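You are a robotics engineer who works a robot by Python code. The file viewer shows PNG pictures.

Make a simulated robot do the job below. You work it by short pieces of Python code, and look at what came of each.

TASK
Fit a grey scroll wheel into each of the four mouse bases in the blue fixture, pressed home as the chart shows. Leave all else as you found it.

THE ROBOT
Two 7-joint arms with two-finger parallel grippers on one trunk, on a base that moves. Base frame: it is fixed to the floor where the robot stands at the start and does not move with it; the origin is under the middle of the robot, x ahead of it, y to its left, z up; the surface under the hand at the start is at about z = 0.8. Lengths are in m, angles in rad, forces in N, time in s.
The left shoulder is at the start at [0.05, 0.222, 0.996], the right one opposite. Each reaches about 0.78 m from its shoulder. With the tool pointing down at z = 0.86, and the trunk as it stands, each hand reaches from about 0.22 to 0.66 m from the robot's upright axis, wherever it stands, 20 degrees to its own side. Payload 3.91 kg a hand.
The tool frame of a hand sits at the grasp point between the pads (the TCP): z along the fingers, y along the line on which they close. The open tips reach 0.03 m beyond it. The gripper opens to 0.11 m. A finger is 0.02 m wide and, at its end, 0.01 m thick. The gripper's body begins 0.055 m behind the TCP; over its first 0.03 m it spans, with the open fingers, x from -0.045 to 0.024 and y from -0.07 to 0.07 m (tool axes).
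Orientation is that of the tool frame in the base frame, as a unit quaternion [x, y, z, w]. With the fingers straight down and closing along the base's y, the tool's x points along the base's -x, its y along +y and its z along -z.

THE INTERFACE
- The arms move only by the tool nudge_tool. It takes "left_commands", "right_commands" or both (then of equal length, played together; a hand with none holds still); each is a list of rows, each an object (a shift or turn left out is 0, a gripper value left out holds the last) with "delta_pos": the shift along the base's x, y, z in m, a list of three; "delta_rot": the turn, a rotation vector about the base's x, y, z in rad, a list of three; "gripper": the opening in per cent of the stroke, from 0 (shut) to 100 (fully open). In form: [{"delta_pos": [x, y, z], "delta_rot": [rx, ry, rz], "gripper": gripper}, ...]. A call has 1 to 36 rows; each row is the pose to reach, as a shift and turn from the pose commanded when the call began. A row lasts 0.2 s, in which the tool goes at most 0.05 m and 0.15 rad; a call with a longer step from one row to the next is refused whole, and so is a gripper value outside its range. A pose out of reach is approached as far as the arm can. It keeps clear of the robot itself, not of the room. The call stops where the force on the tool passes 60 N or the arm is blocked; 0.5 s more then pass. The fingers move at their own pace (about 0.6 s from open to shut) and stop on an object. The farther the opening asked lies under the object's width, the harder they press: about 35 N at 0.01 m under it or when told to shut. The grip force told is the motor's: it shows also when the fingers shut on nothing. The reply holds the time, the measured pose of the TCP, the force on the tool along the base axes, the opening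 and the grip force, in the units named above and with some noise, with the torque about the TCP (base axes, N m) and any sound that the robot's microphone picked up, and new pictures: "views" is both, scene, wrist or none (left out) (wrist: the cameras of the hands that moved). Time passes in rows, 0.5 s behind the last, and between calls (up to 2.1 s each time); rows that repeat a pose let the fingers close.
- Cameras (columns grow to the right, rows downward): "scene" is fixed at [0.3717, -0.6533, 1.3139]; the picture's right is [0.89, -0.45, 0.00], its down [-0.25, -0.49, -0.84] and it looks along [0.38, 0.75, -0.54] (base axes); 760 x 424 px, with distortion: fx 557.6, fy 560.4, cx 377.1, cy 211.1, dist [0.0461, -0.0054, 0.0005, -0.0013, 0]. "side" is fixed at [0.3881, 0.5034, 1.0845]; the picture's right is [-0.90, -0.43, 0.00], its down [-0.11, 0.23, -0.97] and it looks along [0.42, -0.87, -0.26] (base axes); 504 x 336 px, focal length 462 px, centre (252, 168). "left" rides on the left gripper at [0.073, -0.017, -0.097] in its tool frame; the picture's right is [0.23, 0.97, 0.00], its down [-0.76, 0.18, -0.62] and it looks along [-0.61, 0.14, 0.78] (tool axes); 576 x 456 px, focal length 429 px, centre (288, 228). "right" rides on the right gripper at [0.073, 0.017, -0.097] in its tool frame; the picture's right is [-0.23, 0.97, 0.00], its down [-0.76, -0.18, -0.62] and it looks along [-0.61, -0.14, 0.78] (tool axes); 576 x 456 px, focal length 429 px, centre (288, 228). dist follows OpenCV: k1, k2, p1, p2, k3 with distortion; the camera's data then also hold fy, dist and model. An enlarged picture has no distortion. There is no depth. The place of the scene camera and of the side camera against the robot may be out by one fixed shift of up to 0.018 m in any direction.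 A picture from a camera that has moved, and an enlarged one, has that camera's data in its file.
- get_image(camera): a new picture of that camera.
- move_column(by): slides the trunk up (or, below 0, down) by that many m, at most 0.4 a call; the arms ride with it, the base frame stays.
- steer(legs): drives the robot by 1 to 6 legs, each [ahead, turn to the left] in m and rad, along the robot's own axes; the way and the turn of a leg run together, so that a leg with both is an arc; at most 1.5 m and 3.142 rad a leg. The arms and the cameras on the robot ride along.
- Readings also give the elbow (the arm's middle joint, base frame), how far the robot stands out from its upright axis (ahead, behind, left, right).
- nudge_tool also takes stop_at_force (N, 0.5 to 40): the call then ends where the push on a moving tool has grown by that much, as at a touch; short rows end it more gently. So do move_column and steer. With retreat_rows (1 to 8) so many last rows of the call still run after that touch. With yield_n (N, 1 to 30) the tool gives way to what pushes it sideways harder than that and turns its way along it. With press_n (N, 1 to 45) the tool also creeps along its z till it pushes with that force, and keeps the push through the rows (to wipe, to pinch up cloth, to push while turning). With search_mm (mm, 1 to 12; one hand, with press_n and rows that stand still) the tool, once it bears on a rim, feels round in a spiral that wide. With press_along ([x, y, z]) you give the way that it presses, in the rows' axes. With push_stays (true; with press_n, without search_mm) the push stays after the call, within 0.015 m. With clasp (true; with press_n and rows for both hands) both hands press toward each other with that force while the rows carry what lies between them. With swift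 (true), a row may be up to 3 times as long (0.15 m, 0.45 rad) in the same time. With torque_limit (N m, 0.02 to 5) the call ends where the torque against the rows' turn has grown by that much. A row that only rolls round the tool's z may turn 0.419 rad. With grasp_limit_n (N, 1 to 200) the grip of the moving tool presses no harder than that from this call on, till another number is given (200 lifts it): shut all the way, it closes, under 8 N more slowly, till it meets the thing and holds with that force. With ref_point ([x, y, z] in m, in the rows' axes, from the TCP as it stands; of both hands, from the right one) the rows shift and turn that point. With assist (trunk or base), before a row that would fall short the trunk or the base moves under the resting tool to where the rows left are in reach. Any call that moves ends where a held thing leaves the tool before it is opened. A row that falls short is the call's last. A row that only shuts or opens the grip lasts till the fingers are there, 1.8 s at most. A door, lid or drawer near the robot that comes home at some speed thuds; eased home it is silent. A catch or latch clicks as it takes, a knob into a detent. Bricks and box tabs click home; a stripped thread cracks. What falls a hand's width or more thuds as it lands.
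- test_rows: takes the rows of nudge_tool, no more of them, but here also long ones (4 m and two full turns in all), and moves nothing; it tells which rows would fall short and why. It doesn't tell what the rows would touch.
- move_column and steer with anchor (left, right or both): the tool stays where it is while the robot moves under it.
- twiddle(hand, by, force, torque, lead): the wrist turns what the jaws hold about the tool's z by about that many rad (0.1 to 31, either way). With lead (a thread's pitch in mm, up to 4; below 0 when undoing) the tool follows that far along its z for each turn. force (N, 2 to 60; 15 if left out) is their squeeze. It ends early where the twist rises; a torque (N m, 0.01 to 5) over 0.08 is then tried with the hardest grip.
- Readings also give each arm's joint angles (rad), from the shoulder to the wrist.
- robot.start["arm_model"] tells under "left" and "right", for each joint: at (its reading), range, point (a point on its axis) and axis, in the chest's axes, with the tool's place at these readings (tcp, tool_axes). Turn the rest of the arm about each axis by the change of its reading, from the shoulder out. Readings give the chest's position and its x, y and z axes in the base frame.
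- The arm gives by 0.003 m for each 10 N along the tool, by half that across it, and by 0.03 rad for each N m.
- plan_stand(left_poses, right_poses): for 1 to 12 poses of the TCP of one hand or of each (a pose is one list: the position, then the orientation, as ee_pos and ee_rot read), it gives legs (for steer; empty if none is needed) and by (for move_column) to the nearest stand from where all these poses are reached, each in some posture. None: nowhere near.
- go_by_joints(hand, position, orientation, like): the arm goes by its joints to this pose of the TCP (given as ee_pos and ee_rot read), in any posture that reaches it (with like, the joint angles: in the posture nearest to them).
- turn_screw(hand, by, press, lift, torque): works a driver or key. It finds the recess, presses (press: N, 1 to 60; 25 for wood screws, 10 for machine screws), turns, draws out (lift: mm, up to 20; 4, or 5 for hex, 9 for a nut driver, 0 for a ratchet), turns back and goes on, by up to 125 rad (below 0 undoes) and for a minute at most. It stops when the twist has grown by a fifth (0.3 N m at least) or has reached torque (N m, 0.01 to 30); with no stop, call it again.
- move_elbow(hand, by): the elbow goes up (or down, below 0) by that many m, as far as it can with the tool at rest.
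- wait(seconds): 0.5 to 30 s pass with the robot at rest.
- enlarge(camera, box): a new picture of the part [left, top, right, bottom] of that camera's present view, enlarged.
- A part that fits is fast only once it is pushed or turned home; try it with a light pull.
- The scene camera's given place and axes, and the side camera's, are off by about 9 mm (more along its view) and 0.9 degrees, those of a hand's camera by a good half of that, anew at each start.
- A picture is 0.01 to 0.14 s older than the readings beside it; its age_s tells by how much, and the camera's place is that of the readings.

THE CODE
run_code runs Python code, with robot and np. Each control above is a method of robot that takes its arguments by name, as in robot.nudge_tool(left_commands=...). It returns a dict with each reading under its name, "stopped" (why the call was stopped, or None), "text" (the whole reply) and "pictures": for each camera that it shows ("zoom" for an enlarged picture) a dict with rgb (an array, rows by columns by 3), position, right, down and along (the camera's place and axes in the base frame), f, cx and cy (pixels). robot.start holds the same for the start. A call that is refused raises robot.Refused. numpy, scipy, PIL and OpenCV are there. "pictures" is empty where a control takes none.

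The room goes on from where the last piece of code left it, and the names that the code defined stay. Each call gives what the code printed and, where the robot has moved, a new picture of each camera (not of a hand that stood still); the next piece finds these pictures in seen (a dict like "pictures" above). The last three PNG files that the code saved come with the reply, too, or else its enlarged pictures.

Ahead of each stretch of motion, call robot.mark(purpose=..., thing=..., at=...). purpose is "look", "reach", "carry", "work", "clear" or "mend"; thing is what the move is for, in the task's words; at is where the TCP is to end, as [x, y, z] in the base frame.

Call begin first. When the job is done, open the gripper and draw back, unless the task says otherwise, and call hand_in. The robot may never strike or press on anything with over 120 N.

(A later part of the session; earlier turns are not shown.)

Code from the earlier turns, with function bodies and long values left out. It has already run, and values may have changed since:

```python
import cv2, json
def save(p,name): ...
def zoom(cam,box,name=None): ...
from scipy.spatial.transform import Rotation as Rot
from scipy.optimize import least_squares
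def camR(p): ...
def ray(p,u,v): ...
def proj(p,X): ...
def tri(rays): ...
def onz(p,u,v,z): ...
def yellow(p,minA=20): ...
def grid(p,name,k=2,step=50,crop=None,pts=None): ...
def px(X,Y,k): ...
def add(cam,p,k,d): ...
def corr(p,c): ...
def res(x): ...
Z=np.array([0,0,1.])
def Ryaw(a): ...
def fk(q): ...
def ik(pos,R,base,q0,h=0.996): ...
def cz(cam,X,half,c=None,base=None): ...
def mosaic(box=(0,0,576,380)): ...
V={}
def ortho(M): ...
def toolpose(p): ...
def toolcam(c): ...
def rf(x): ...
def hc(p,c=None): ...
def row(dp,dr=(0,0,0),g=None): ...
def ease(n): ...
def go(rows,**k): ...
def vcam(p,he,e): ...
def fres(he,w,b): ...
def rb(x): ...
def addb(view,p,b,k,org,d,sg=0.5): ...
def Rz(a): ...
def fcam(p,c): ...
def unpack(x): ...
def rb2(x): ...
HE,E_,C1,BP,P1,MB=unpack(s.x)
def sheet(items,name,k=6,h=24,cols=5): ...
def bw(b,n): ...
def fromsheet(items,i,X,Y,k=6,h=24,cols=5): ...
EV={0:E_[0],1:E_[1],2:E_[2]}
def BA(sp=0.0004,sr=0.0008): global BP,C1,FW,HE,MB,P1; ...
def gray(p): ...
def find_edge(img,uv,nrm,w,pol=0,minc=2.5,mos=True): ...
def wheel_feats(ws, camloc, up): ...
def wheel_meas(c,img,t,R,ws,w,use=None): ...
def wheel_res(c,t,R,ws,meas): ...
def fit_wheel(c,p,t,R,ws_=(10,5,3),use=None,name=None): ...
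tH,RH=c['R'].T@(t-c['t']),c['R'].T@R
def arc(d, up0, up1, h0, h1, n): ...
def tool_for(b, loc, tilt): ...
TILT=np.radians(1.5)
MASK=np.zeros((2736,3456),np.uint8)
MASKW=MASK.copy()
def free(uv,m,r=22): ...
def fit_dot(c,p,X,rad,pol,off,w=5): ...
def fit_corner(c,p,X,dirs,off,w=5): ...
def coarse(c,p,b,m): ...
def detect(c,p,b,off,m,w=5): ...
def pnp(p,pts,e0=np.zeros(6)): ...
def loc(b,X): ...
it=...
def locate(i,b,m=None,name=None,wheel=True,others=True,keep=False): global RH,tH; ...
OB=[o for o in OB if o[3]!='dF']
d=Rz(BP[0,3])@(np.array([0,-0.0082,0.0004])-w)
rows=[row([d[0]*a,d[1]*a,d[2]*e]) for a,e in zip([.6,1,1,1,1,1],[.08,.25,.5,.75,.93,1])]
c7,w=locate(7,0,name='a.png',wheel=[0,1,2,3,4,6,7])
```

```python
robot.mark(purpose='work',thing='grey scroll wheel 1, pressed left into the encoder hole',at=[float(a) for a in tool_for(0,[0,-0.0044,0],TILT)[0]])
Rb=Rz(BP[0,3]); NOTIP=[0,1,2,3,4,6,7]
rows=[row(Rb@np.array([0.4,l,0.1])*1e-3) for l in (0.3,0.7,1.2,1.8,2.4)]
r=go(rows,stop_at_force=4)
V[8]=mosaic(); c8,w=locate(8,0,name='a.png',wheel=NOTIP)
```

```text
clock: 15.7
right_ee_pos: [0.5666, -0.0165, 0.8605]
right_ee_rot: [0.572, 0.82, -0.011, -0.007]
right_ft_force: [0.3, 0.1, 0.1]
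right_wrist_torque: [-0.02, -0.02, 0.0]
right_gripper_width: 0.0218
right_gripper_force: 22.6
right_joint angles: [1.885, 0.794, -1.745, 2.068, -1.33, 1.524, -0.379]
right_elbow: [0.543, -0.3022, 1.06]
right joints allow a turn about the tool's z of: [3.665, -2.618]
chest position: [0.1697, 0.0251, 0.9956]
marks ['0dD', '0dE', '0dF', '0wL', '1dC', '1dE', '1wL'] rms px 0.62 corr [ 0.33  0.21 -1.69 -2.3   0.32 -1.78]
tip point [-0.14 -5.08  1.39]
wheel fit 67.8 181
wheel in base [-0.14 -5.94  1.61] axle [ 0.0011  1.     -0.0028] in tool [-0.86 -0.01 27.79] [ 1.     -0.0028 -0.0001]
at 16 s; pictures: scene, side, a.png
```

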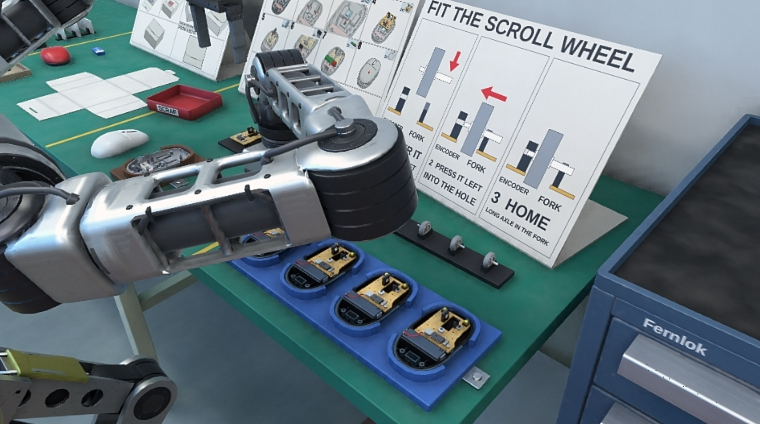

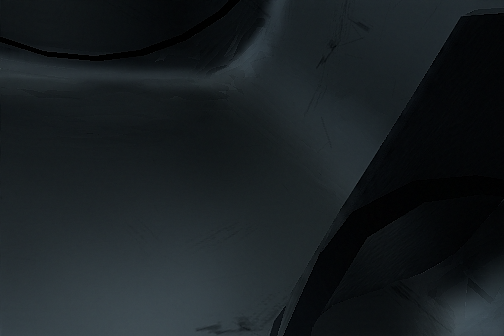

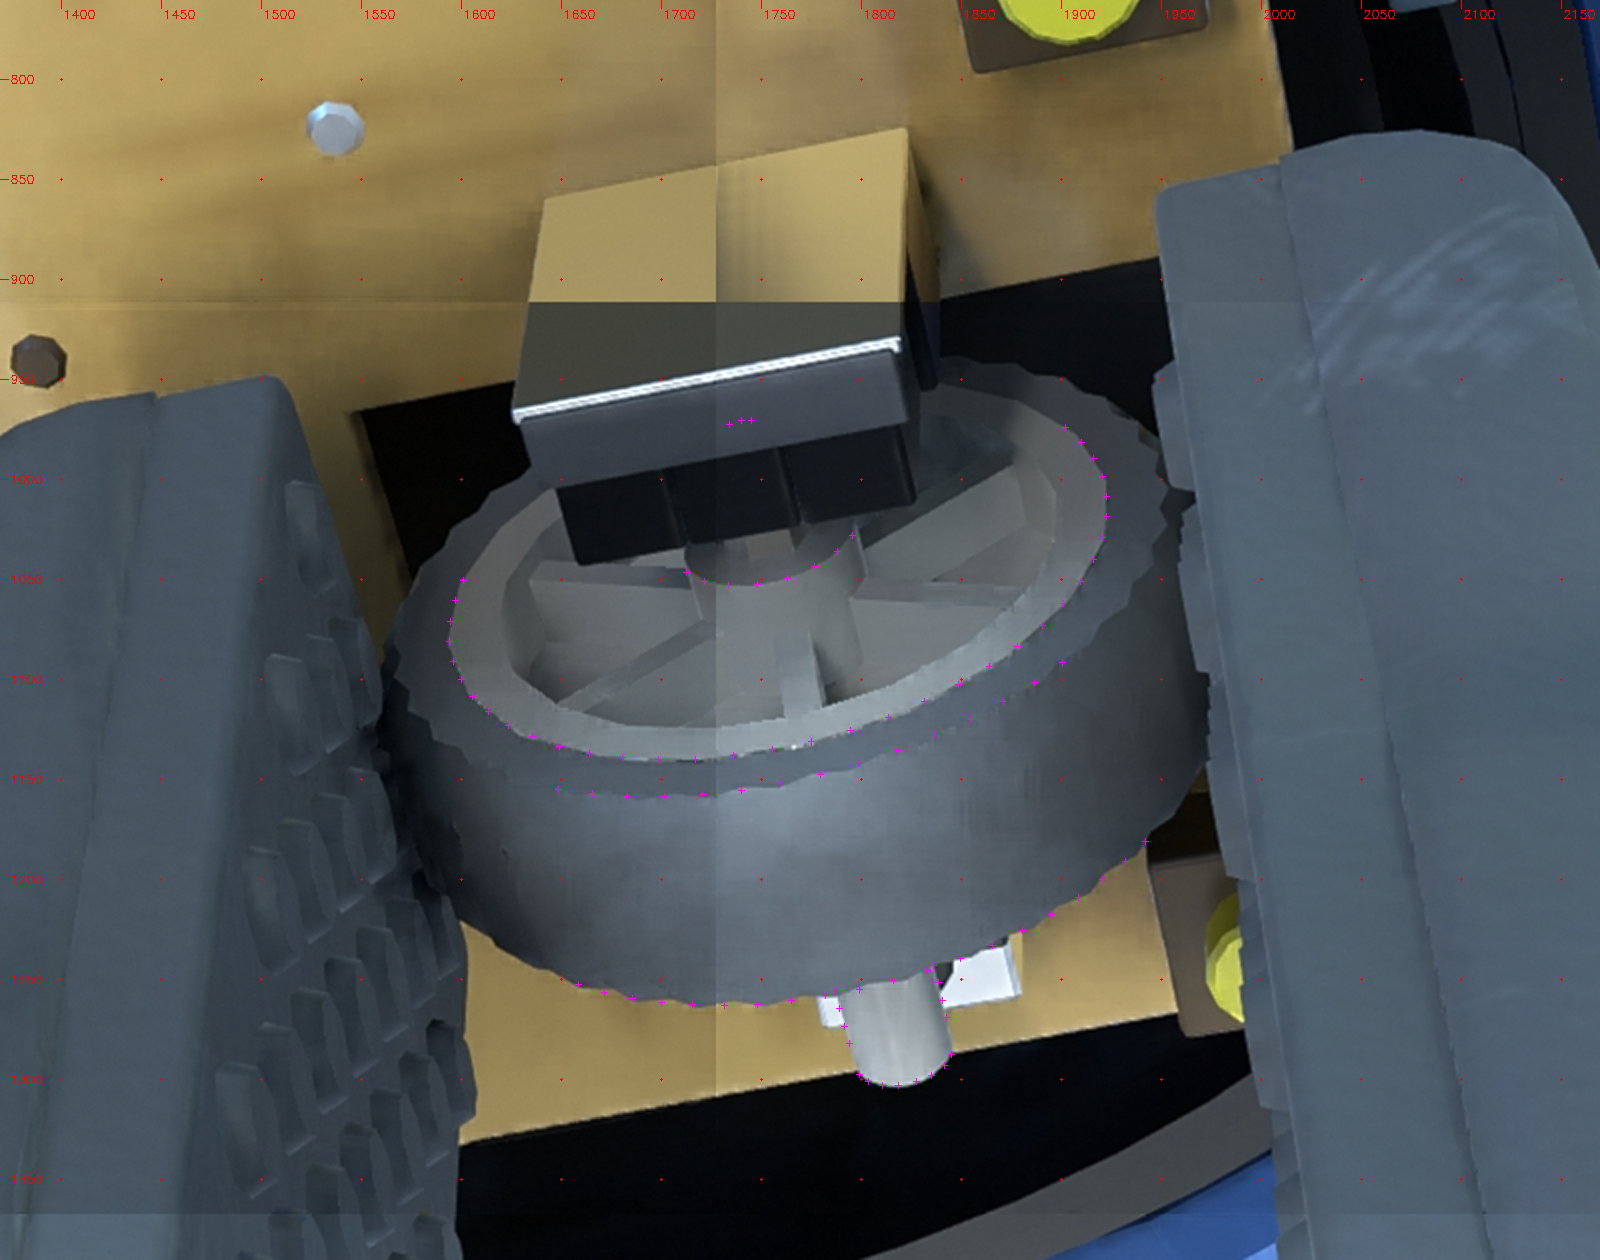

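```python
for i in(5,6,7,8): print(i); locate(i,0,others=False,wheel=False)
for i in (5,6,7,8):
    c=vcam(V[i],HE,EV[i])
    for bb in(0,1): print(i,bb,{n:np.round(v[0]-proj(c,bw(bb,n)),1) for n,v in detect(c,V[i],bb,np.zeros(2),MASK,7).items()})
it=[(V[i],proj(vcam(V[i],HE,EV[i]),bw(b,n)),f'{i} {b}{n}') for i in(6,7,8) for b,n in((0,'yL'),(0,'dC'),(0,'sRL'),(0,'eRi'),(0,'eFi'),(0,'yR'),(0,'dF'),(1,'dC'),(1,'dE'),(1,'dp'))]; sheet(it,'b.png',k=3,h=44)
```

```text
5
marks ['0dC', '0dD', '0dE', '0dF', '0wL', '0sFL'] rms px 0.37 corr [-0.32 -1.34 -0.31  0.01 -0.14 -0.32]
tip point [-0.39 -6.57 15.6 ]
6
marks ['0dC', '0dD', '0dE', '0dF', '0wL', '0sFL'] rms px 0.39 corr [-0.16 -0.67 -0.52  0.06  0.17  0.58]
tip point [ 0.87 -7.52  5.83]
7
marks ['0dC', '0dD', '0dE', '0dF', '0wL'] rms px 0.46 corr [ 0.44 -0.25  0.33  0.03 -0.13  0.11]
tip point [-0.46 -7.53 -0.24]
8
marks ['0dD', '0dE', '0dF', '0wL'] rms px 0.36 corr [ 0.37  0.21 -1.63 -0.02  0.4   0.77]
tip point [-0.08 -5.04  1.45]
5 0 {'dC': array([-0. ,  0.1]), 'dD': array([-0.,  0.]), 'dE': array([0., 0.]), 'dF': array([0., 0.]), 'wL': array([-0. , -1.3]), 'sFL': array([ 0., -0.]), 'eRi': array([-1.9,  1.9])}
5 1 {'dA': array([-0.1,  0.1]), 'dB': array([-0.1,  0.1]), 'dC': array([-0.1, -0. ]), 'dD': array([-0.1, -0. ]), 'dE': array([-0.1,  0.2])}
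6 0 {'dC': array([-0.1,  0.1]), 'dD': array([0., 0.]), 'dE': array([0.1, 0. ]), 'dF': array([ 0. , -0.1]), 'wL': array([-0.5, -1.2]), 'sFL': array([-0. ,  0.2]), 'eFi': array([-1.7,  6.6]), 'eRi': array([-2. ,  1.7])}
6 1 {'dA': array([-0.6,  1.8]), 'dB': array([-0.6,  1.9]), 'dC': array([-0.8,  1.4]), 'dD': array([-0.5,  1.3]), 'dE': array([-0.4,  1.5]), 'wL': array([-0.4,  2.8])}
7 0 {'dC': array([-0.2,  0. ]), 'dD': array([0.1, 0.1]), 'dE': array([0.2, 0. ]), 'dF': array([0.1, 0. ]), 'wL': array([-0.4, -1.4]), 'eRi': array([-0.7,  0.4])}
7 1 {'dC': array([ 2.2, -0.3]), 'dD': array([ 2.3, -0.4]), 'dE': array([ 2.3, -0.5]), 'wL': array([2.1, 1.1])}
8 0 {'dD': array([-0.3,  0.5]), 'dE': array([ 0.1, -0.1]), 'dF': array([ 0.1, -0.5]), 'wL': array([0.1, 0.6]), 'eFi': array([-2.4,  1.4]), 'eRi': array([-5. ,  0.1])}
8 1 {'dC': array([ 3.8, -2.2]), 'dE': array([ 3.7, -2.7]), 'wL': array([ 3.6, -0.9])}
at 16 s; pictures: b.png
```

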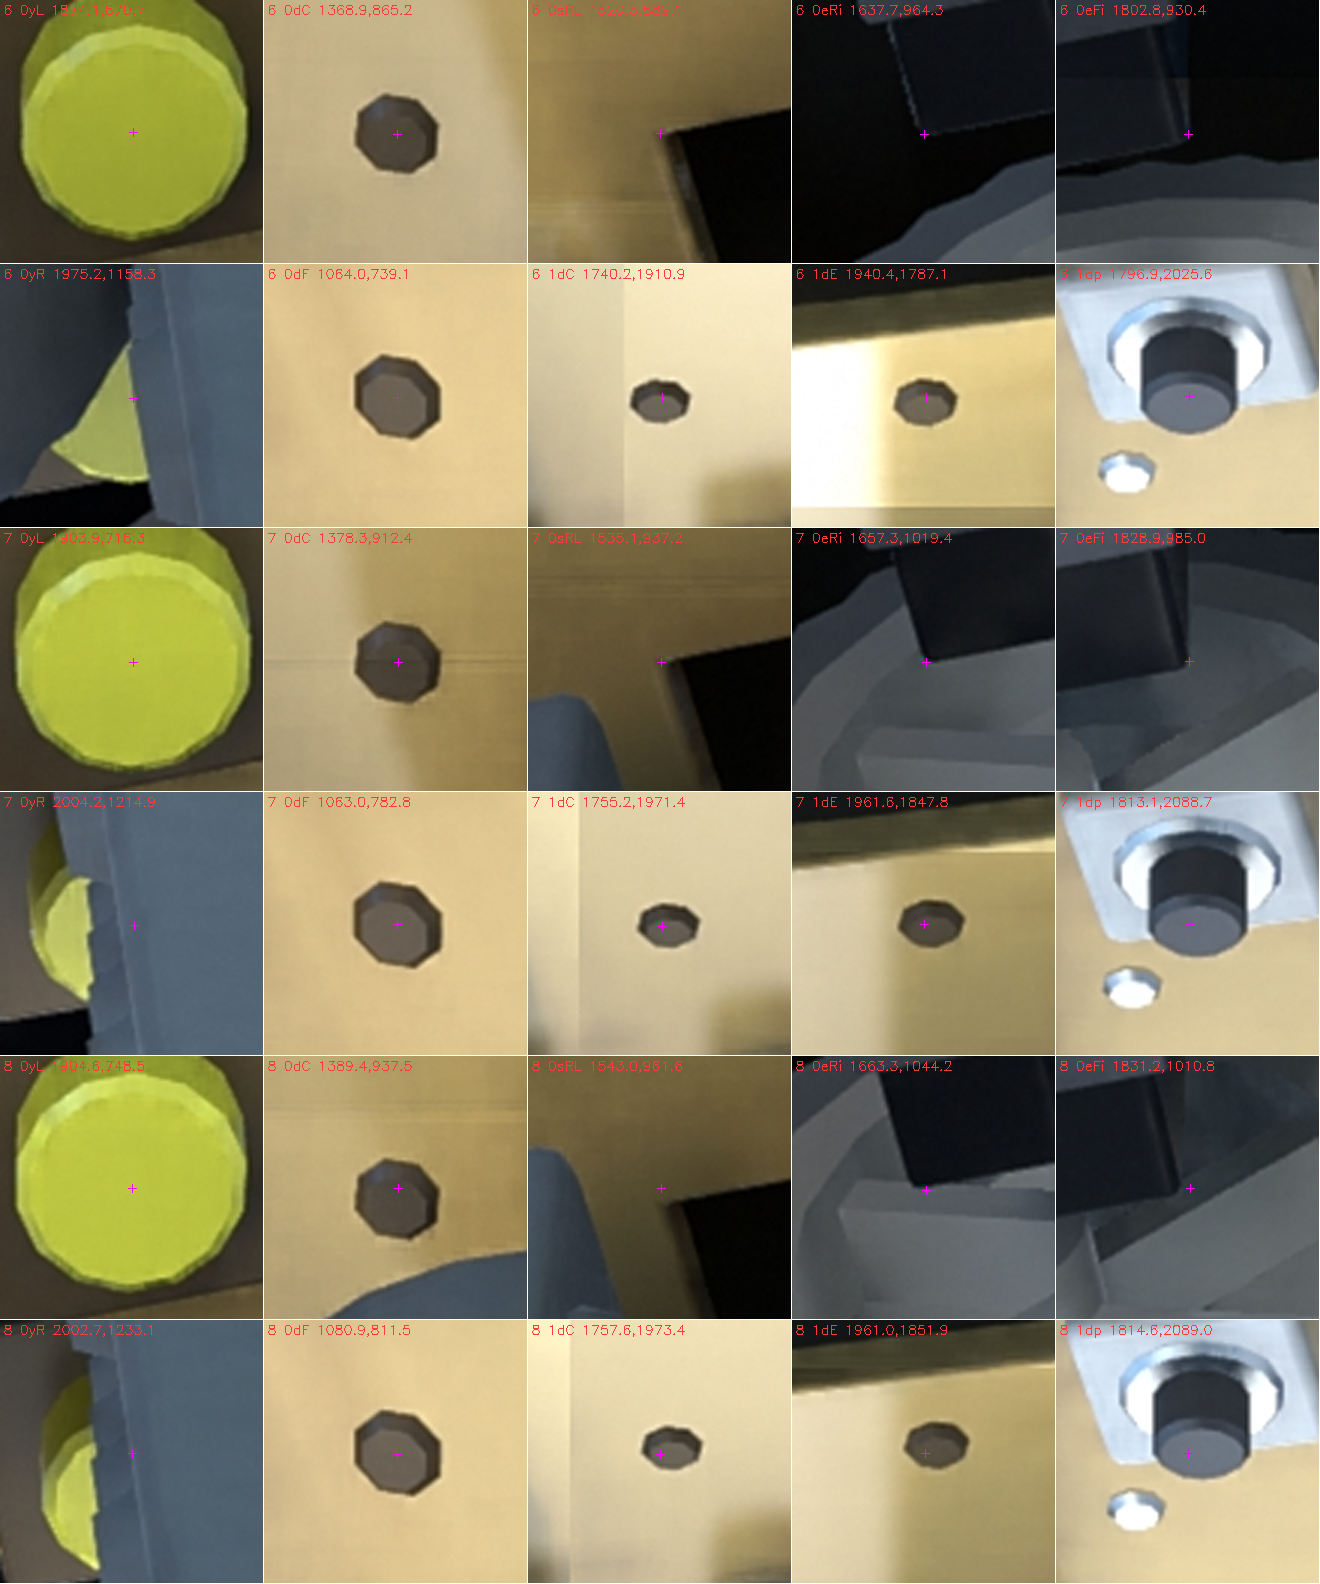

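```python
c5=locate(5,0,wheel=False);c6=locate(6,0,wheel=False);c7=locate(7,0,wheel=False)
for uv,z in [((1200,587),-8.9),((1800,480),-8.9),((1060,675),-7.5),((1160,920),-7.5),((1980,585),-7.5),((1900,646),-4.1),((1841,605),-4.1),((1740,833),4.7),((1647,833),4.7),((1822,800),4.7)]: print(uv,loc(0,onz(c5,*uv,BP[0,2]+z*1e-3))*1e3)
print(loc(0,onz(c7,1660,1288,BP[0,2]-0.0075))*1e3)
ED=[]
def seg(a,b,n):
    a,b=np.array(a,float),np.array(b,float)
    for t in np.linspace(0,1,n): ED.append((a+(b-a)*t,(b-a)/np.linalg.norm(b-a)))
def cir(c,r,a,b,n):
    for p in np.radians(np.linspace(a,b,n,endpoint=False)): ED.append((np.array(c)+r*np.array([np.cos(p),np.sin(p),0]),np.array([-np.sin(p),np.cos(p),0])))
g=lambda c,uv,z,k:(loc(0,onz(c,*uv,BP[0,2]+z*1e-3))*1e3)[k]
for n in('dC','dD','dE','dF'): cir(MB[n]*1e3,0.82,0,360,20)
cir(MB['yL']*1e3-[0,0,.2],2.0,180,360,20)
seg((-4,0,4.45),(-2,0,4.45),6);seg((-1.1,0,4.45),(1.1,0,4.45),6);seg((2,0,4.45),(4,0,4.45),6);seg((-4.55,.4,4.45),(-4.55,1.9,4.45),8)
a=g(c5,(1740,833),4.7,1);seg((-4,a,4.7),(4,a,4.7),16)
a=g(c5,(1647,833),4.7,0);seg((a,2.8,4.7),(a,4,4.7),6)
seg((-5,4.6,-4),(-5,4.6,4),14);seg((4.95,4.6,-5),(4.95,4.6,4),14)
seg((-11,-.46,-7.5),(-6.5,-.46,-7.5),10);seg((5.8,-.46,-7.5),(11,-.46,-7.5),12);seg((12.52,-1,-7.5),(12.52,-6,-7.5),8)
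a=g(c5,(1200,587),-8.9,1);b=g(c5,(1800,480),-8.9,1);seg((g(c5,(1200,587),-8.9,0),a,-8.9),(g(c5,(1800,480),-8.9,0),b,-8.9),20)
a=g(c5,(1060,675),-7.5,0);seg((a,16,-7.5),(a,8,-7.5),10);seg((a,0,-7.5),(a,-16,-7.5),14)
a=g(c5,(1980,585),-7.5,0);seg((a,15,-7.5),(a,2,-7.5),14)
a=g(c5,(1900,646),-4.1,1);seg((8.2,a,-4.1),(12.8,a,-4.1),10)
a=g(c5,(1841,605),-4.1,0);seg((a,8.2,-4.1),(a,12.8,-4.1),10)
a=g(c7,(1660,1288),-7.5,1);seg((-10,a,-7.5),(-5,a,-7.5),12);seg((2.5,a,-7.5),(6,a,-7.5),8)
EP=np.array([e[0] for e in ED])*1e-3;ET=np.array([e[1] for e in ED])
def base_meas(c,p,t,R,w,m,P=None):
    P=EP if P is None else P
    W=t+P@R.T;uv=proj(c,W);tt=proj(c,W+ET@R.T*1e-5)-uv;n=np.stack([-tt[:,1],tt[:,0]],1);n/=np.linalg.norm(n,axis=1)[:,None]
    e,ok=find_edge(gray(p),uv,n,w,0,minc=2); ok&=np.array([free(x,m,3) for x in uv]); return uv,n,e,ok
MASKT=MASK.copy(); cv2.fillPoly(MASKT,[np.array([(1550,1075),(1950,1075),(1985,1180),(1900,1228),(1850,1245),(1850,1310),(1790,1310),(1780,1262),(1700,1266),(1650,1256),(1590,1220)])],1)
O=[]
for i,c in((5,c5),(6,c6),(7,c7)):
    uv,n,e,ok=base_meas(c,V[i],BP[0,:3],Rz(BP[0,3]),3.5,MASKT if i==7 else MASKW)
    N=np.cross(ET,Z);N[np.linalg.norm(N,axis=1)<.1]=[1,0,0]
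    k=((proj(c,BP[0,:3]+(EP+N*1e-5)@Rz(BP[0,3]).T)-uv)*n).sum(1)/1e-5; o=((e-uv)*n).sum(1)/k;o[~ok]=np.nan;O.append(o)
O=np.array(O);cnt=(~np.isnan(O)).sum(0);O[:,cnt==0]=0;mu=np.nanmean(O,0);sdv=np.nanstd(O,0);keep=((cnt>=2)|((EP[:,1]<-0.02)&(cnt>0)))&(sdv<2.5e-5);print(len(keep),keep.sum())
EP=(EP+N*mu[:,None])[keep];ET=ET[keep]
def fit_base(c,p,t,R,m=None,ws=(7,5,3,2.5)):
    m=MASKT if m is None else m
    for w in ws:
        uv,n,e,ok=base_meas(c,p,t,R,w,m)
        f=lambda x:((proj(c,t+x[:3]*1e-3+EP@(R@Rot.from_rotvec(x[3:]*.03).as_matrix()).T)-e)*n).sum(1)[ok]/0.3
        s=least_squares(f,np.zeros(6),loss='soft_l1' if w>3 else 'cauchy',f_scale=3 if w>3 else 1.5); t=t+s.x[:3]*1e-3;R=R@Rot.from_rotvec(s.x[3:]*.03).as_matrix()
    print('base fit n',ok.sum(),'median px',np.round(np.median(abs(s.fun))*.3,2),'out',(abs(s.fun)>3).sum()); return t,R
for i in(5,6,7,8):
    c=vcam(V[i],HE,EV[i]); tb,Rb_=fit_base(c,V[i],BP[0,:3],Rz(BP[0,3]),MASKT if i>6 else MASKW)
    t,R=fit_wheel(c,V[i],c['t']+c['R']@tH,c['R']@RH,use=NOTIP)
    print(i,'base shift',loc(0,tb)*1e3,'rot deg',np.degrees(Rot.from_matrix(Rz(BP[0,3]).T@Rb_).as_rotvec()),'wheel',Rb_.T@(t-tb)*1e3,'tip',Rb_.T@(t+R[:,1]*.0074-tb)*1e3)
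```

```text
marks ['0dC', '0dD', '0dE', '0dF', '0wL', '0sFL', '1dA', '1dB', '1dC', '1dD', '1dE', '1wL'] rms px 0.39 corr [-0.31 -1.34 -0.31  0.07 -0.11 -0.23]
tip point [-0.39 -6.57 15.6 ]
marks ['0dC', '0dD', '0dE', '0dF', '0wL', '0sFL', '1dA', '1dB', '1dC', '1dD', '1dE', '1wL'] rms px 0.41 corr [-0.15 -0.72 -0.55  1.42  0.3   1.03]
tip point [ 0.87 -7.53  5.8 ]
marks ['0dC', '0dD', '0dE', '0dF', '0wL', '1dC', '1dD', '1dE', '1wL'] rms px 0.5 corr [ 0.44 -0.3   0.25 -0.6   0.42 -1.33]
tip point [-0.5  -7.59 -0.32]
(1200, 587) [-28.5127  17.516   -8.9   ]
(1800, 480) [ 6.3317 16.0061 -8.9   ]
(1060, 675) [-37.9013  14.7869  -7.5   ]
(1160, 920) [-37.9946  -1.6178  -7.5   ]
(1980, 585) [15.0971  8.4522 -7.5   ]
(1900, 646) [10.1878  7.3461 -4.1   ]
(1841, 605) [ 7.4409 10.3971 -4.1   ]
(1740, 833) [0.013  2.4271 4.7   ]
(1647, 833) [-4.9911  3.5367  4.7   ]
(1822, 800) [4.8215 3.3888 4.7   ]
[-11.2372 -25.4639  -7.5   ]
304 259
base fit n 239 median px 0.07 out 0
wheel fit 61.9 182
5 base shift [0.0075 0.0257 0.0462] rot deg [ 0.0126 -0.0419  0.0381] wheel [-0.4007 -7.4637 15.731 ] tip [-0.4039 -0.0637 15.7483]
base fit n 231 median px 0.05 out 0
wheel fit 68.4 181
6 base shift [0.0115 0.0237 0.0418] rot deg [ 0.019  -0.0462  0.0398] wheel [ 0.8532 -8.4086  5.974 ] tip [ 0.8506 -1.0086  5.9853]
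base fit n 247 median px 0.06 out 0
wheel fit 67.3 181
7 base shift [-0.0233 -0.0581 -0.0941] rot deg [-0.0247  0.0908 -0.0894] wheel [-0.4768 -8.4104 -0.0439] tip [-0.4852 -1.0104 -0.0416]
base fit n 243 median px 0.08 out 7
wheel fit 67.8 181
8 base shift [0.0688 0.5822 1.1695] rot deg [-2.1973 -0.7272  0.2749] wheel [-0.177  -6.4911  0.2489] tip [-0.1506  0.9036  0.5282]
at 16 s; pictures: none, as the robot has not moved
```

```python
def state(i,b,name=None,init=None):
    global tH,RH,lastB
    p=V[i]; c=locate(i,b,wheel=False,m=MASKT)
    tb,Rb_=fit_base(c,p,*(init or (BP[b,:3],Rz(BP[b,3])))); lastB=(tb,Rb_)
    t,R=fit_wheel(c,p,c['t']+c['R']@tH,c['R']@RH,use=NOTIP,name=name); tH,RH=c['R'].T@(t-c['t']),c['R'].T@R
    print('base shift',np.round(loc(b,tb)*1e3,2),'rot deg',np.round(np.degrees(Rot.from_matrix(Rz(BP[b,3]).T@Rb_).as_rotvec()),2))
    print('WHEEL in base',np.round(Rb_.T@(t-tb)*1e3,2),'axle',Rb_.T@R[:,1],'in nest',np.round(loc(b,t)*1e3,2),'in tool',np.round(tH*1e3,2),RH[:,1])
    return c,Rb_.T@(t-tb)
def force(r,b):
    print('force f,l,z',np.round(Rz(BP[b,3]).T@np.array(r.get('right_mean force',r['right_ft_force'])),2))
rows=[row(Rb@np.array([0.1*e,0,-1.5*e])*1e-3) for e in ease(4)]
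r=go(rows,stop_at_force=5); force(r,0)
V[9]=mosaic(); c9,w=state(9,0,name='a.png')
```

```text
clock: 16.7
right_ee_pos: [0.5675, -0.0144, 0.8574]
right_ee_rot: [0.572, 0.82, -0.011, -0.007]
right_ft_force: [0.6, -1.0, -0.3]
right_wrist_torque: [-0.04, -0.03, 0.04]
right_gripper_width: 0.0218
right_gripper_force: 22.6
right_joint angles: [1.88, 0.791, -1.747, 2.066, -1.335, 1.52, -0.379]
right_elbow: [0.5436, -0.3008, 1.0605]
right joints allow a turn about the tool's z of: [3.665, -2.618]
chest position: [0.1697, 0.0251, 0.9956]
force f,l,z [ 0.22 -1.15 -0.3 ]
marks ['0dD', '0dE', '0dF', '0wL'] rms px 0.5 corr [-0.21 -0.46 -0.68  0.13 -0.65 -7.35]
tip point [ 0.01 -4.67 -0.11]
base fit n 231 median px 0.11 out 8
wheel fit 71.4 172
base shift [0.02 0.03 0.03] rot deg [-0.02  0.04  0.03]
WHEEL in base [-0.03 -5.58  0.05] axle [ 0.0063  1.     -0.0013] in nest [-0.01 -5.56  0.08] in tool [-0.89 -0.01 27.81] [ 1.     -0.0034  0.001 ]
at 17 s; pictures: scene, side, a.png
```

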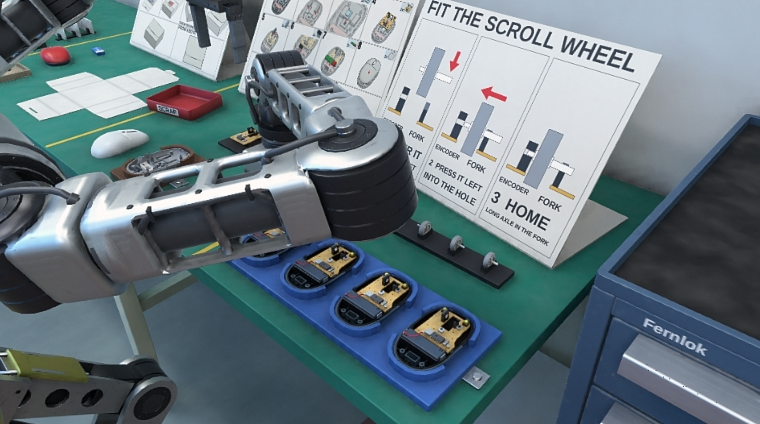

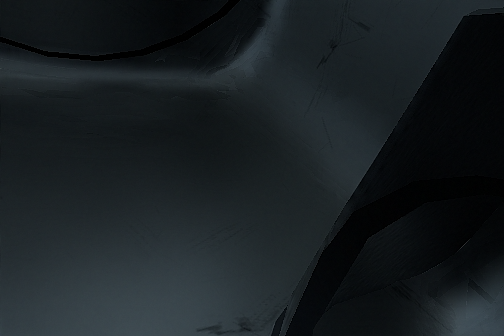

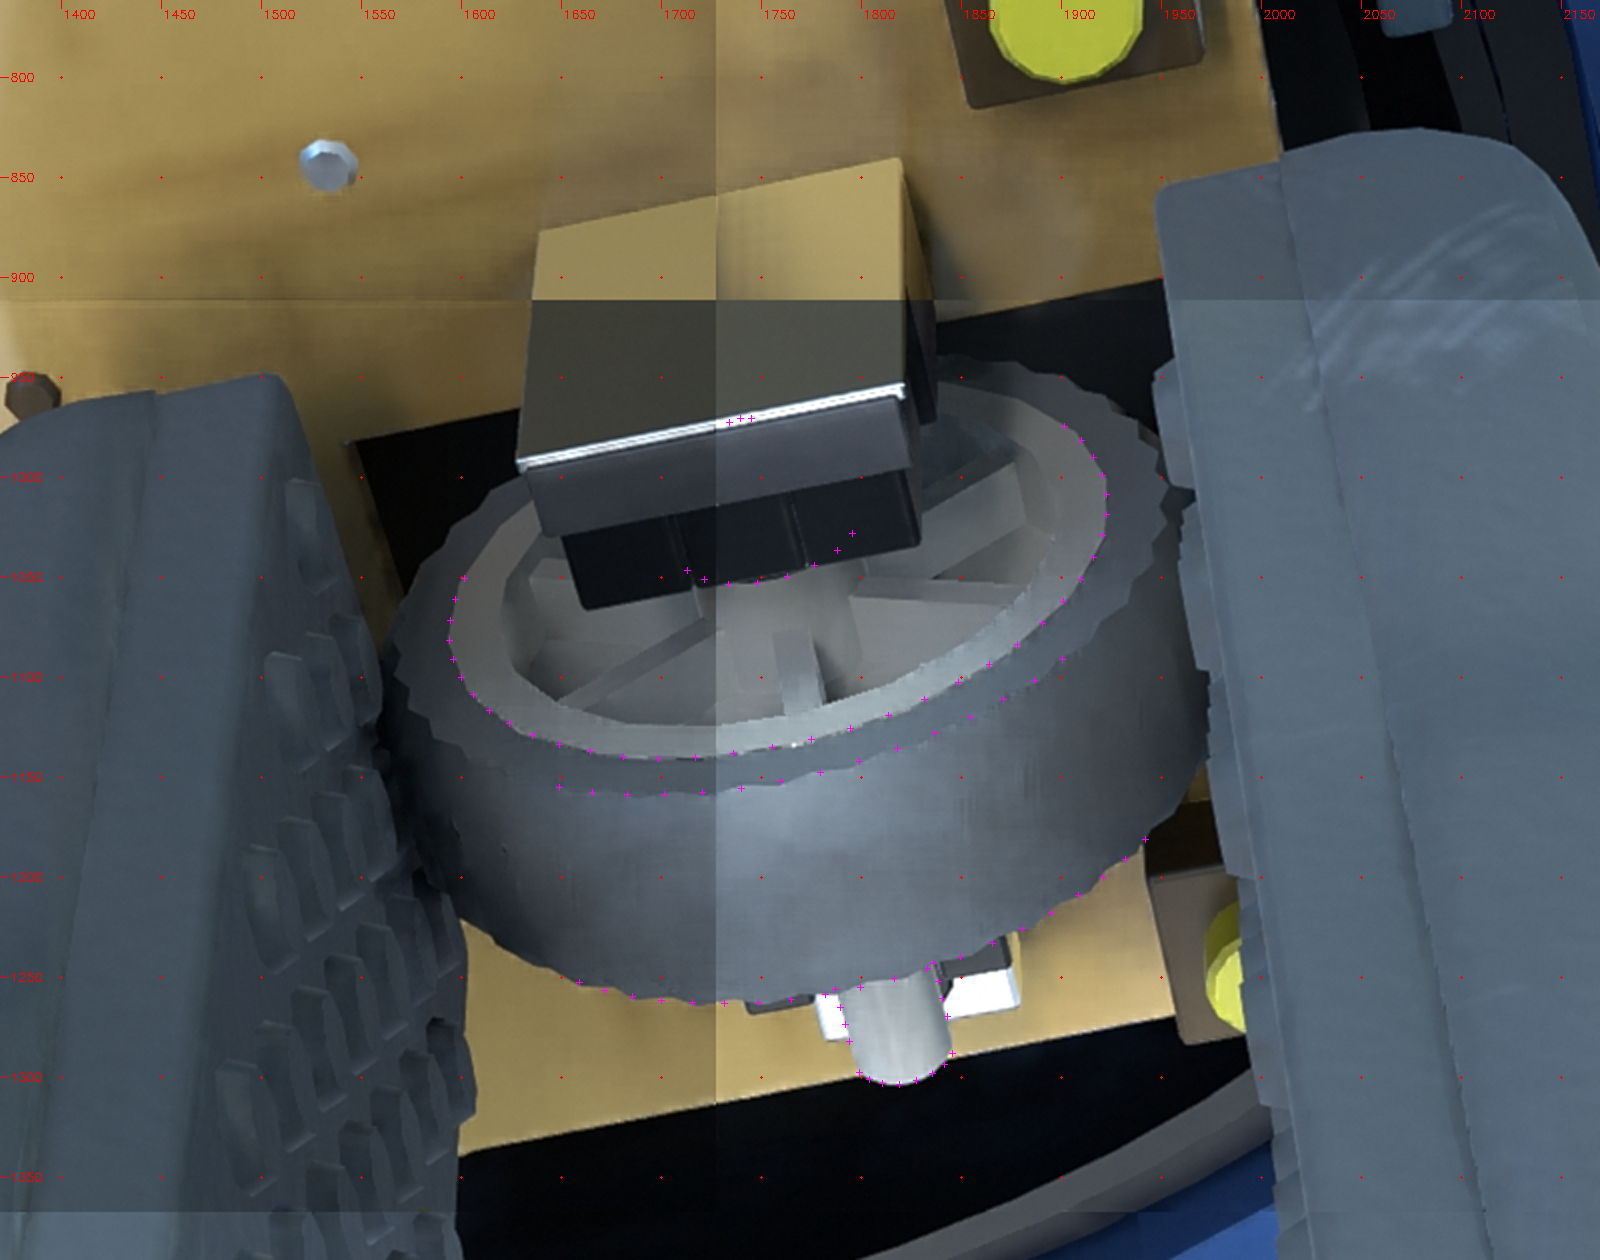

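```python
NOTIP=[0,1,2,4,6,7]
rows=[row(Rb@np.array([0,l,-min(0.7,l*0.9)])*1e-3) for l in np.arange(0.4,3.3,0.4)]
r=go(rows,stop_at_force=10); force(r,0)
V[10]=mosaic(); c10,w=state(10,0,name='a.png')
```

```text
clock: 18.8
right_ee_pos: [0.5671, -0.0143, 0.8572]
right_ee_rot: [0.574, 0.818, -0.011, -0.004]
right_ft_force: [2.4, -1.5, 2.3]
right_wrist_torque: [-0.04, -0.05, 0.02]
right_gripper_width: 0.0218
right_gripper_force: 22.2
right_joint angles: [1.88, 0.789, -1.747, 2.07, -1.339, 1.524, -0.372]
right_elbow: [0.5443, -0.2964, 1.0601]
right joints allow a turn about the tool's z of: [3.665, -2.618]
chest position: [0.1697, 0.0251, 0.9956]
stopped in row 8 (right hand): the force on the tool changed by as much as was asked; the commanded pose now lies on the row's line, as far along as the tool got
force f,l,z [ 1.74 -2.24  2.3 ]
marks ['0dD', '0dE', '0dF', '0wL'] rms px 0.54 corr [-0.41 -1.43 -0.51  0.14 -0.7  -7.29]
tip point [-0.08 -4.62 -0.15]
base fit n 229 median px 0.09 out 4
wheel fit 67.3 166
base shift [0.02 0.03 0.03] rot deg [-0.05  0.05  0.03]
WHEEL in base [-0.11 -5.53  0.01] axle [ 0.0072  1.     -0.006 ] in nest [-0.09 -5.51  0.05] in tool [-0.89 -0.   27.81] [ 1.     -0.0036  0.0004]
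at 19 s; pictures: scene, side, a.png
```

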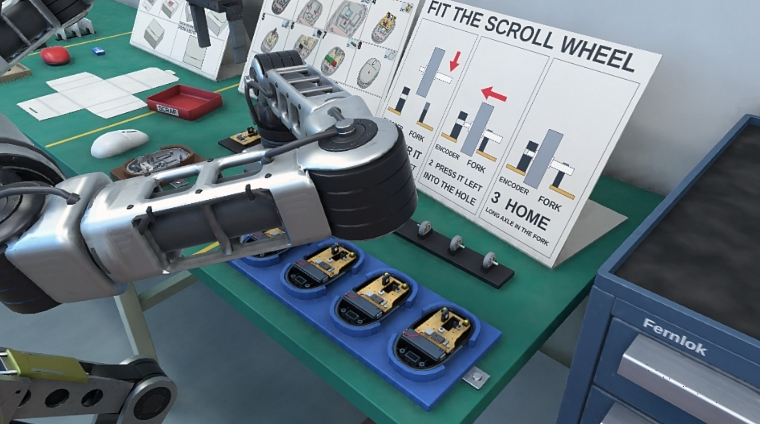

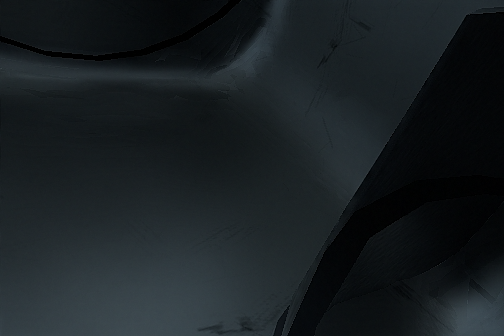

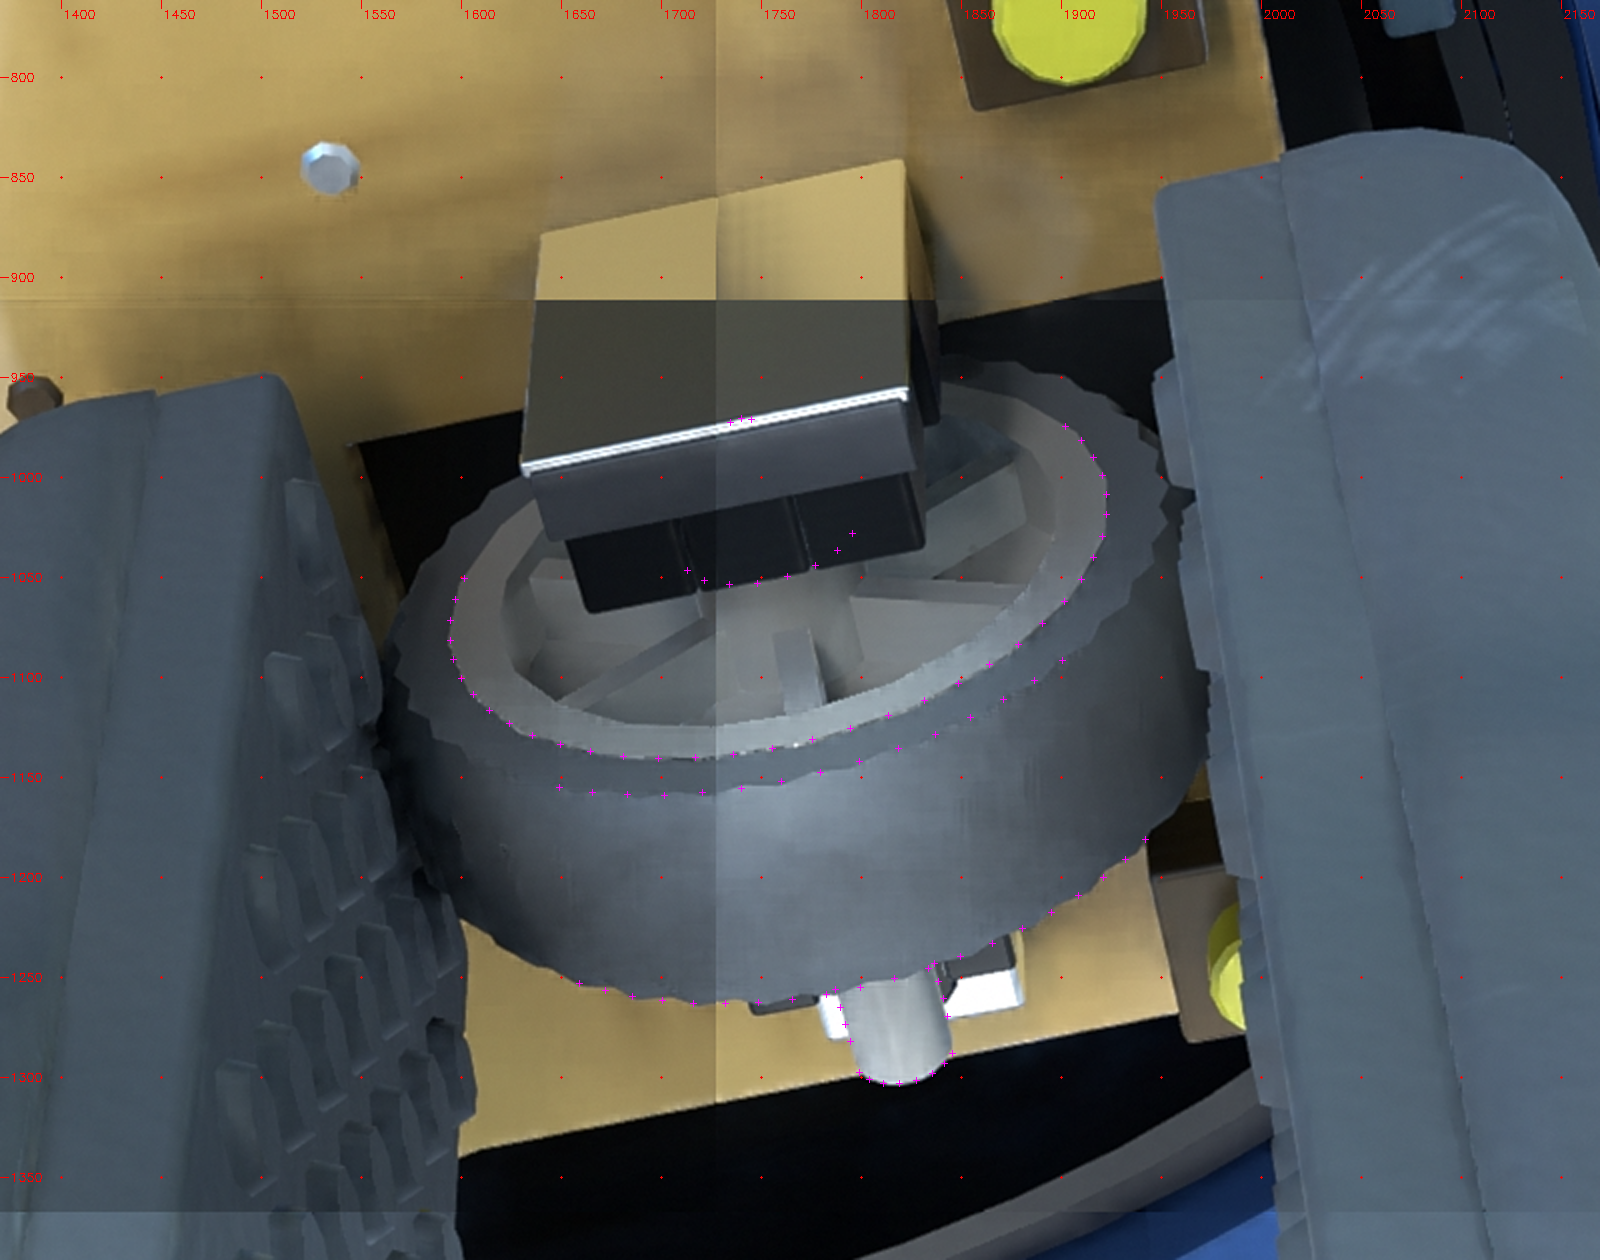

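```python
rows=[row(Rb@np.array([0.1,l,0])*1e-3) for l in [1.0,1.9,2.6,3.2,3.8,4.3,4.8,5.3,5.8]]
r=go(rows,stop_at_force=17); force(r,0)
V[11]=mosaic(); c11,w=state(11,0,name='a.png')
```

```text
clock: 20.8
right_ee_pos: [0.566, -0.0136, 0.8571]
right_ee_rot: [0.574, 0.818, -0.015, 0.0]
right_ft_force: [5.1, -11.9, 6.1]
right_wrist_torque: [-0.3, -0.16, 0.0]
right_gripper_width: 0.0218
right_gripper_force: 22.6
right_joint angles: [1.881, 0.773, -1.747, 2.065, -1.34, 1.532, -0.36]
right_elbow: [0.5473, -0.2965, 1.0628]
right joints allow a turn about the tool's z of: [3.665, -2.618]
chest position: [0.1705, 0.0255, 0.9961]
force f,l,z [  0.68 -12.93   6.1 ]
marks ['0dD', '0dE', '0dF', '0wL'] rms px 0.38 corr [ 0.92  1.19  0.27  0.17 -0.6  -8.03]
tip point [-0.11 -3.86 -0.03]
base fit n 226 median px 0.12 out 6
wheel fit 71.1 163
base shift [0.01 0.04 0.05] rot deg [-0.38  0.08  0.01]
WHEEL in base [-0.13 -4.81  0.11] axle [ 0.0093  0.9999 -0.012 ] in nest [-0.12 -4.76  0.19] in tool [-0.9 -0.  27.8] [ 1.     -0.0043  0.0007]
at 21 s; pictures: scene, side, a.png
```

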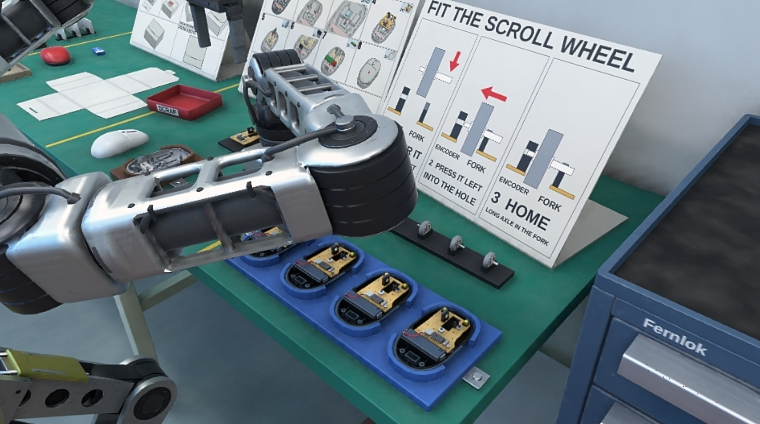

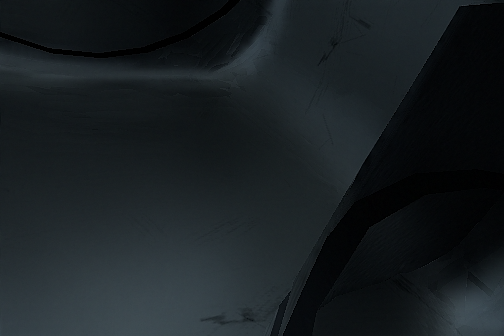

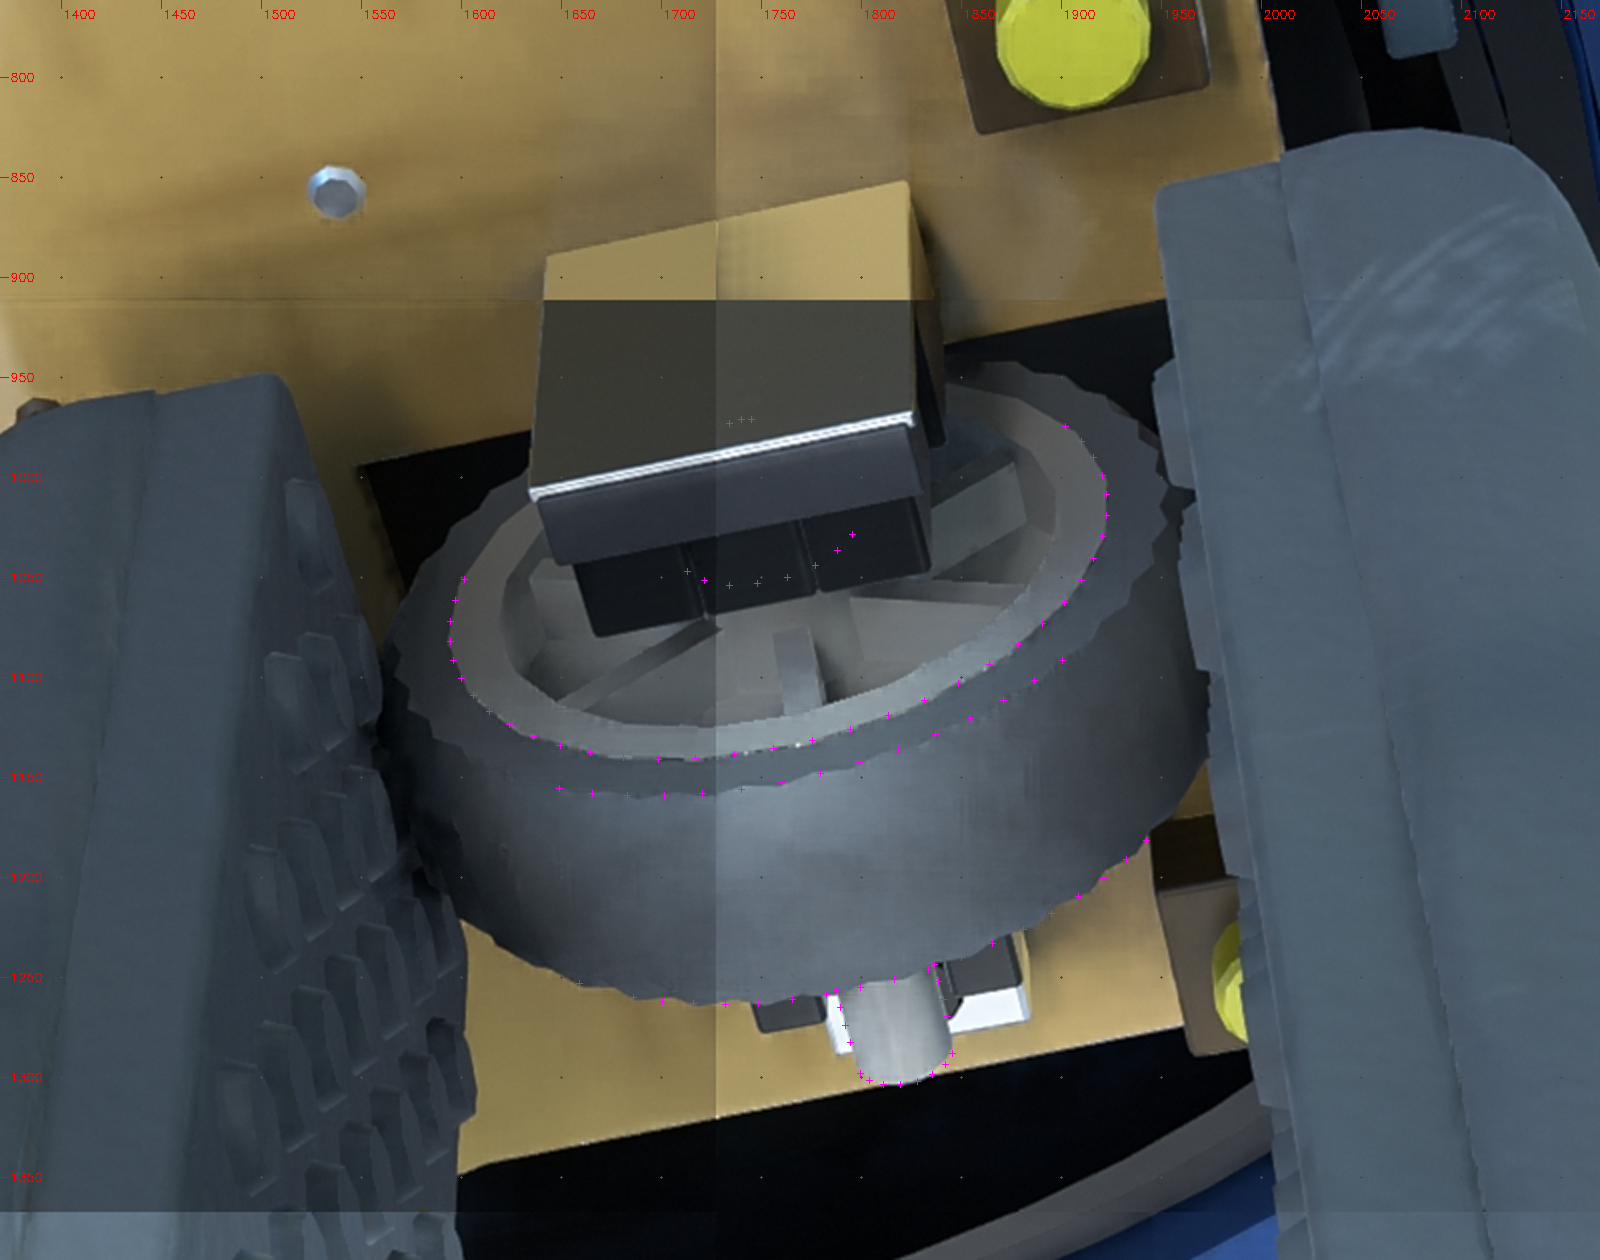

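```python
rows=[row(Rb@np.array([0,l,0])*1e-3) for l in [0.6,1.2,1.8,2.3,2.6]]
r=go(rows); force(r,0)
V[12]=mosaic(); c12,w=state(12,0,name='a.png')
```

```text
clock: 22.0
right_ee_pos: [0.5657, -0.0127, 0.8587]
right_ee_rot: [0.574, 0.819, -0.018, 0.003]
right_ft_force: [5.1, -16.8, 7.4]
right_wrist_torque: [-0.49, -0.1, 0.0]
right_gripper_width: 0.0218
right_gripper_force: 22.7
right_joint angles: [1.883, 0.764, -1.747, 2.061, -1.339, 1.538, -0.354]
right_elbow: [0.5458, -0.2956, 1.064]
right joints allow a turn about the tool's z of: [3.665, -2.618]
chest position: [0.1705, 0.0251, 0.9961]
force f,l,z [ -1.01 -17.53   7.4 ]
marks ['0dD', '0dE', '0dF', '0wL'] rms px 0.31 corr [-0.38 -0.97 -0.66  0.23 -0.54 -8.32]
tip point [-0.08 -3.05  0.39]
base fit n 226 median px 0.1 out 7
wheel fit 63.9 165
base shift [0.04 0.32 0.49] rot deg [-2.18  0.1   0.05]
WHEEL in base [-0.14 -4.3  -0.09] axle [0.0118 0.9998 0.0144] in nest [-0.1  -3.98  0.56] in tool [-0.93 -0.01 27.85] [ 1.     -0.0038 -0.0016]
at 22 s; pictures: scene, side, a.png
```

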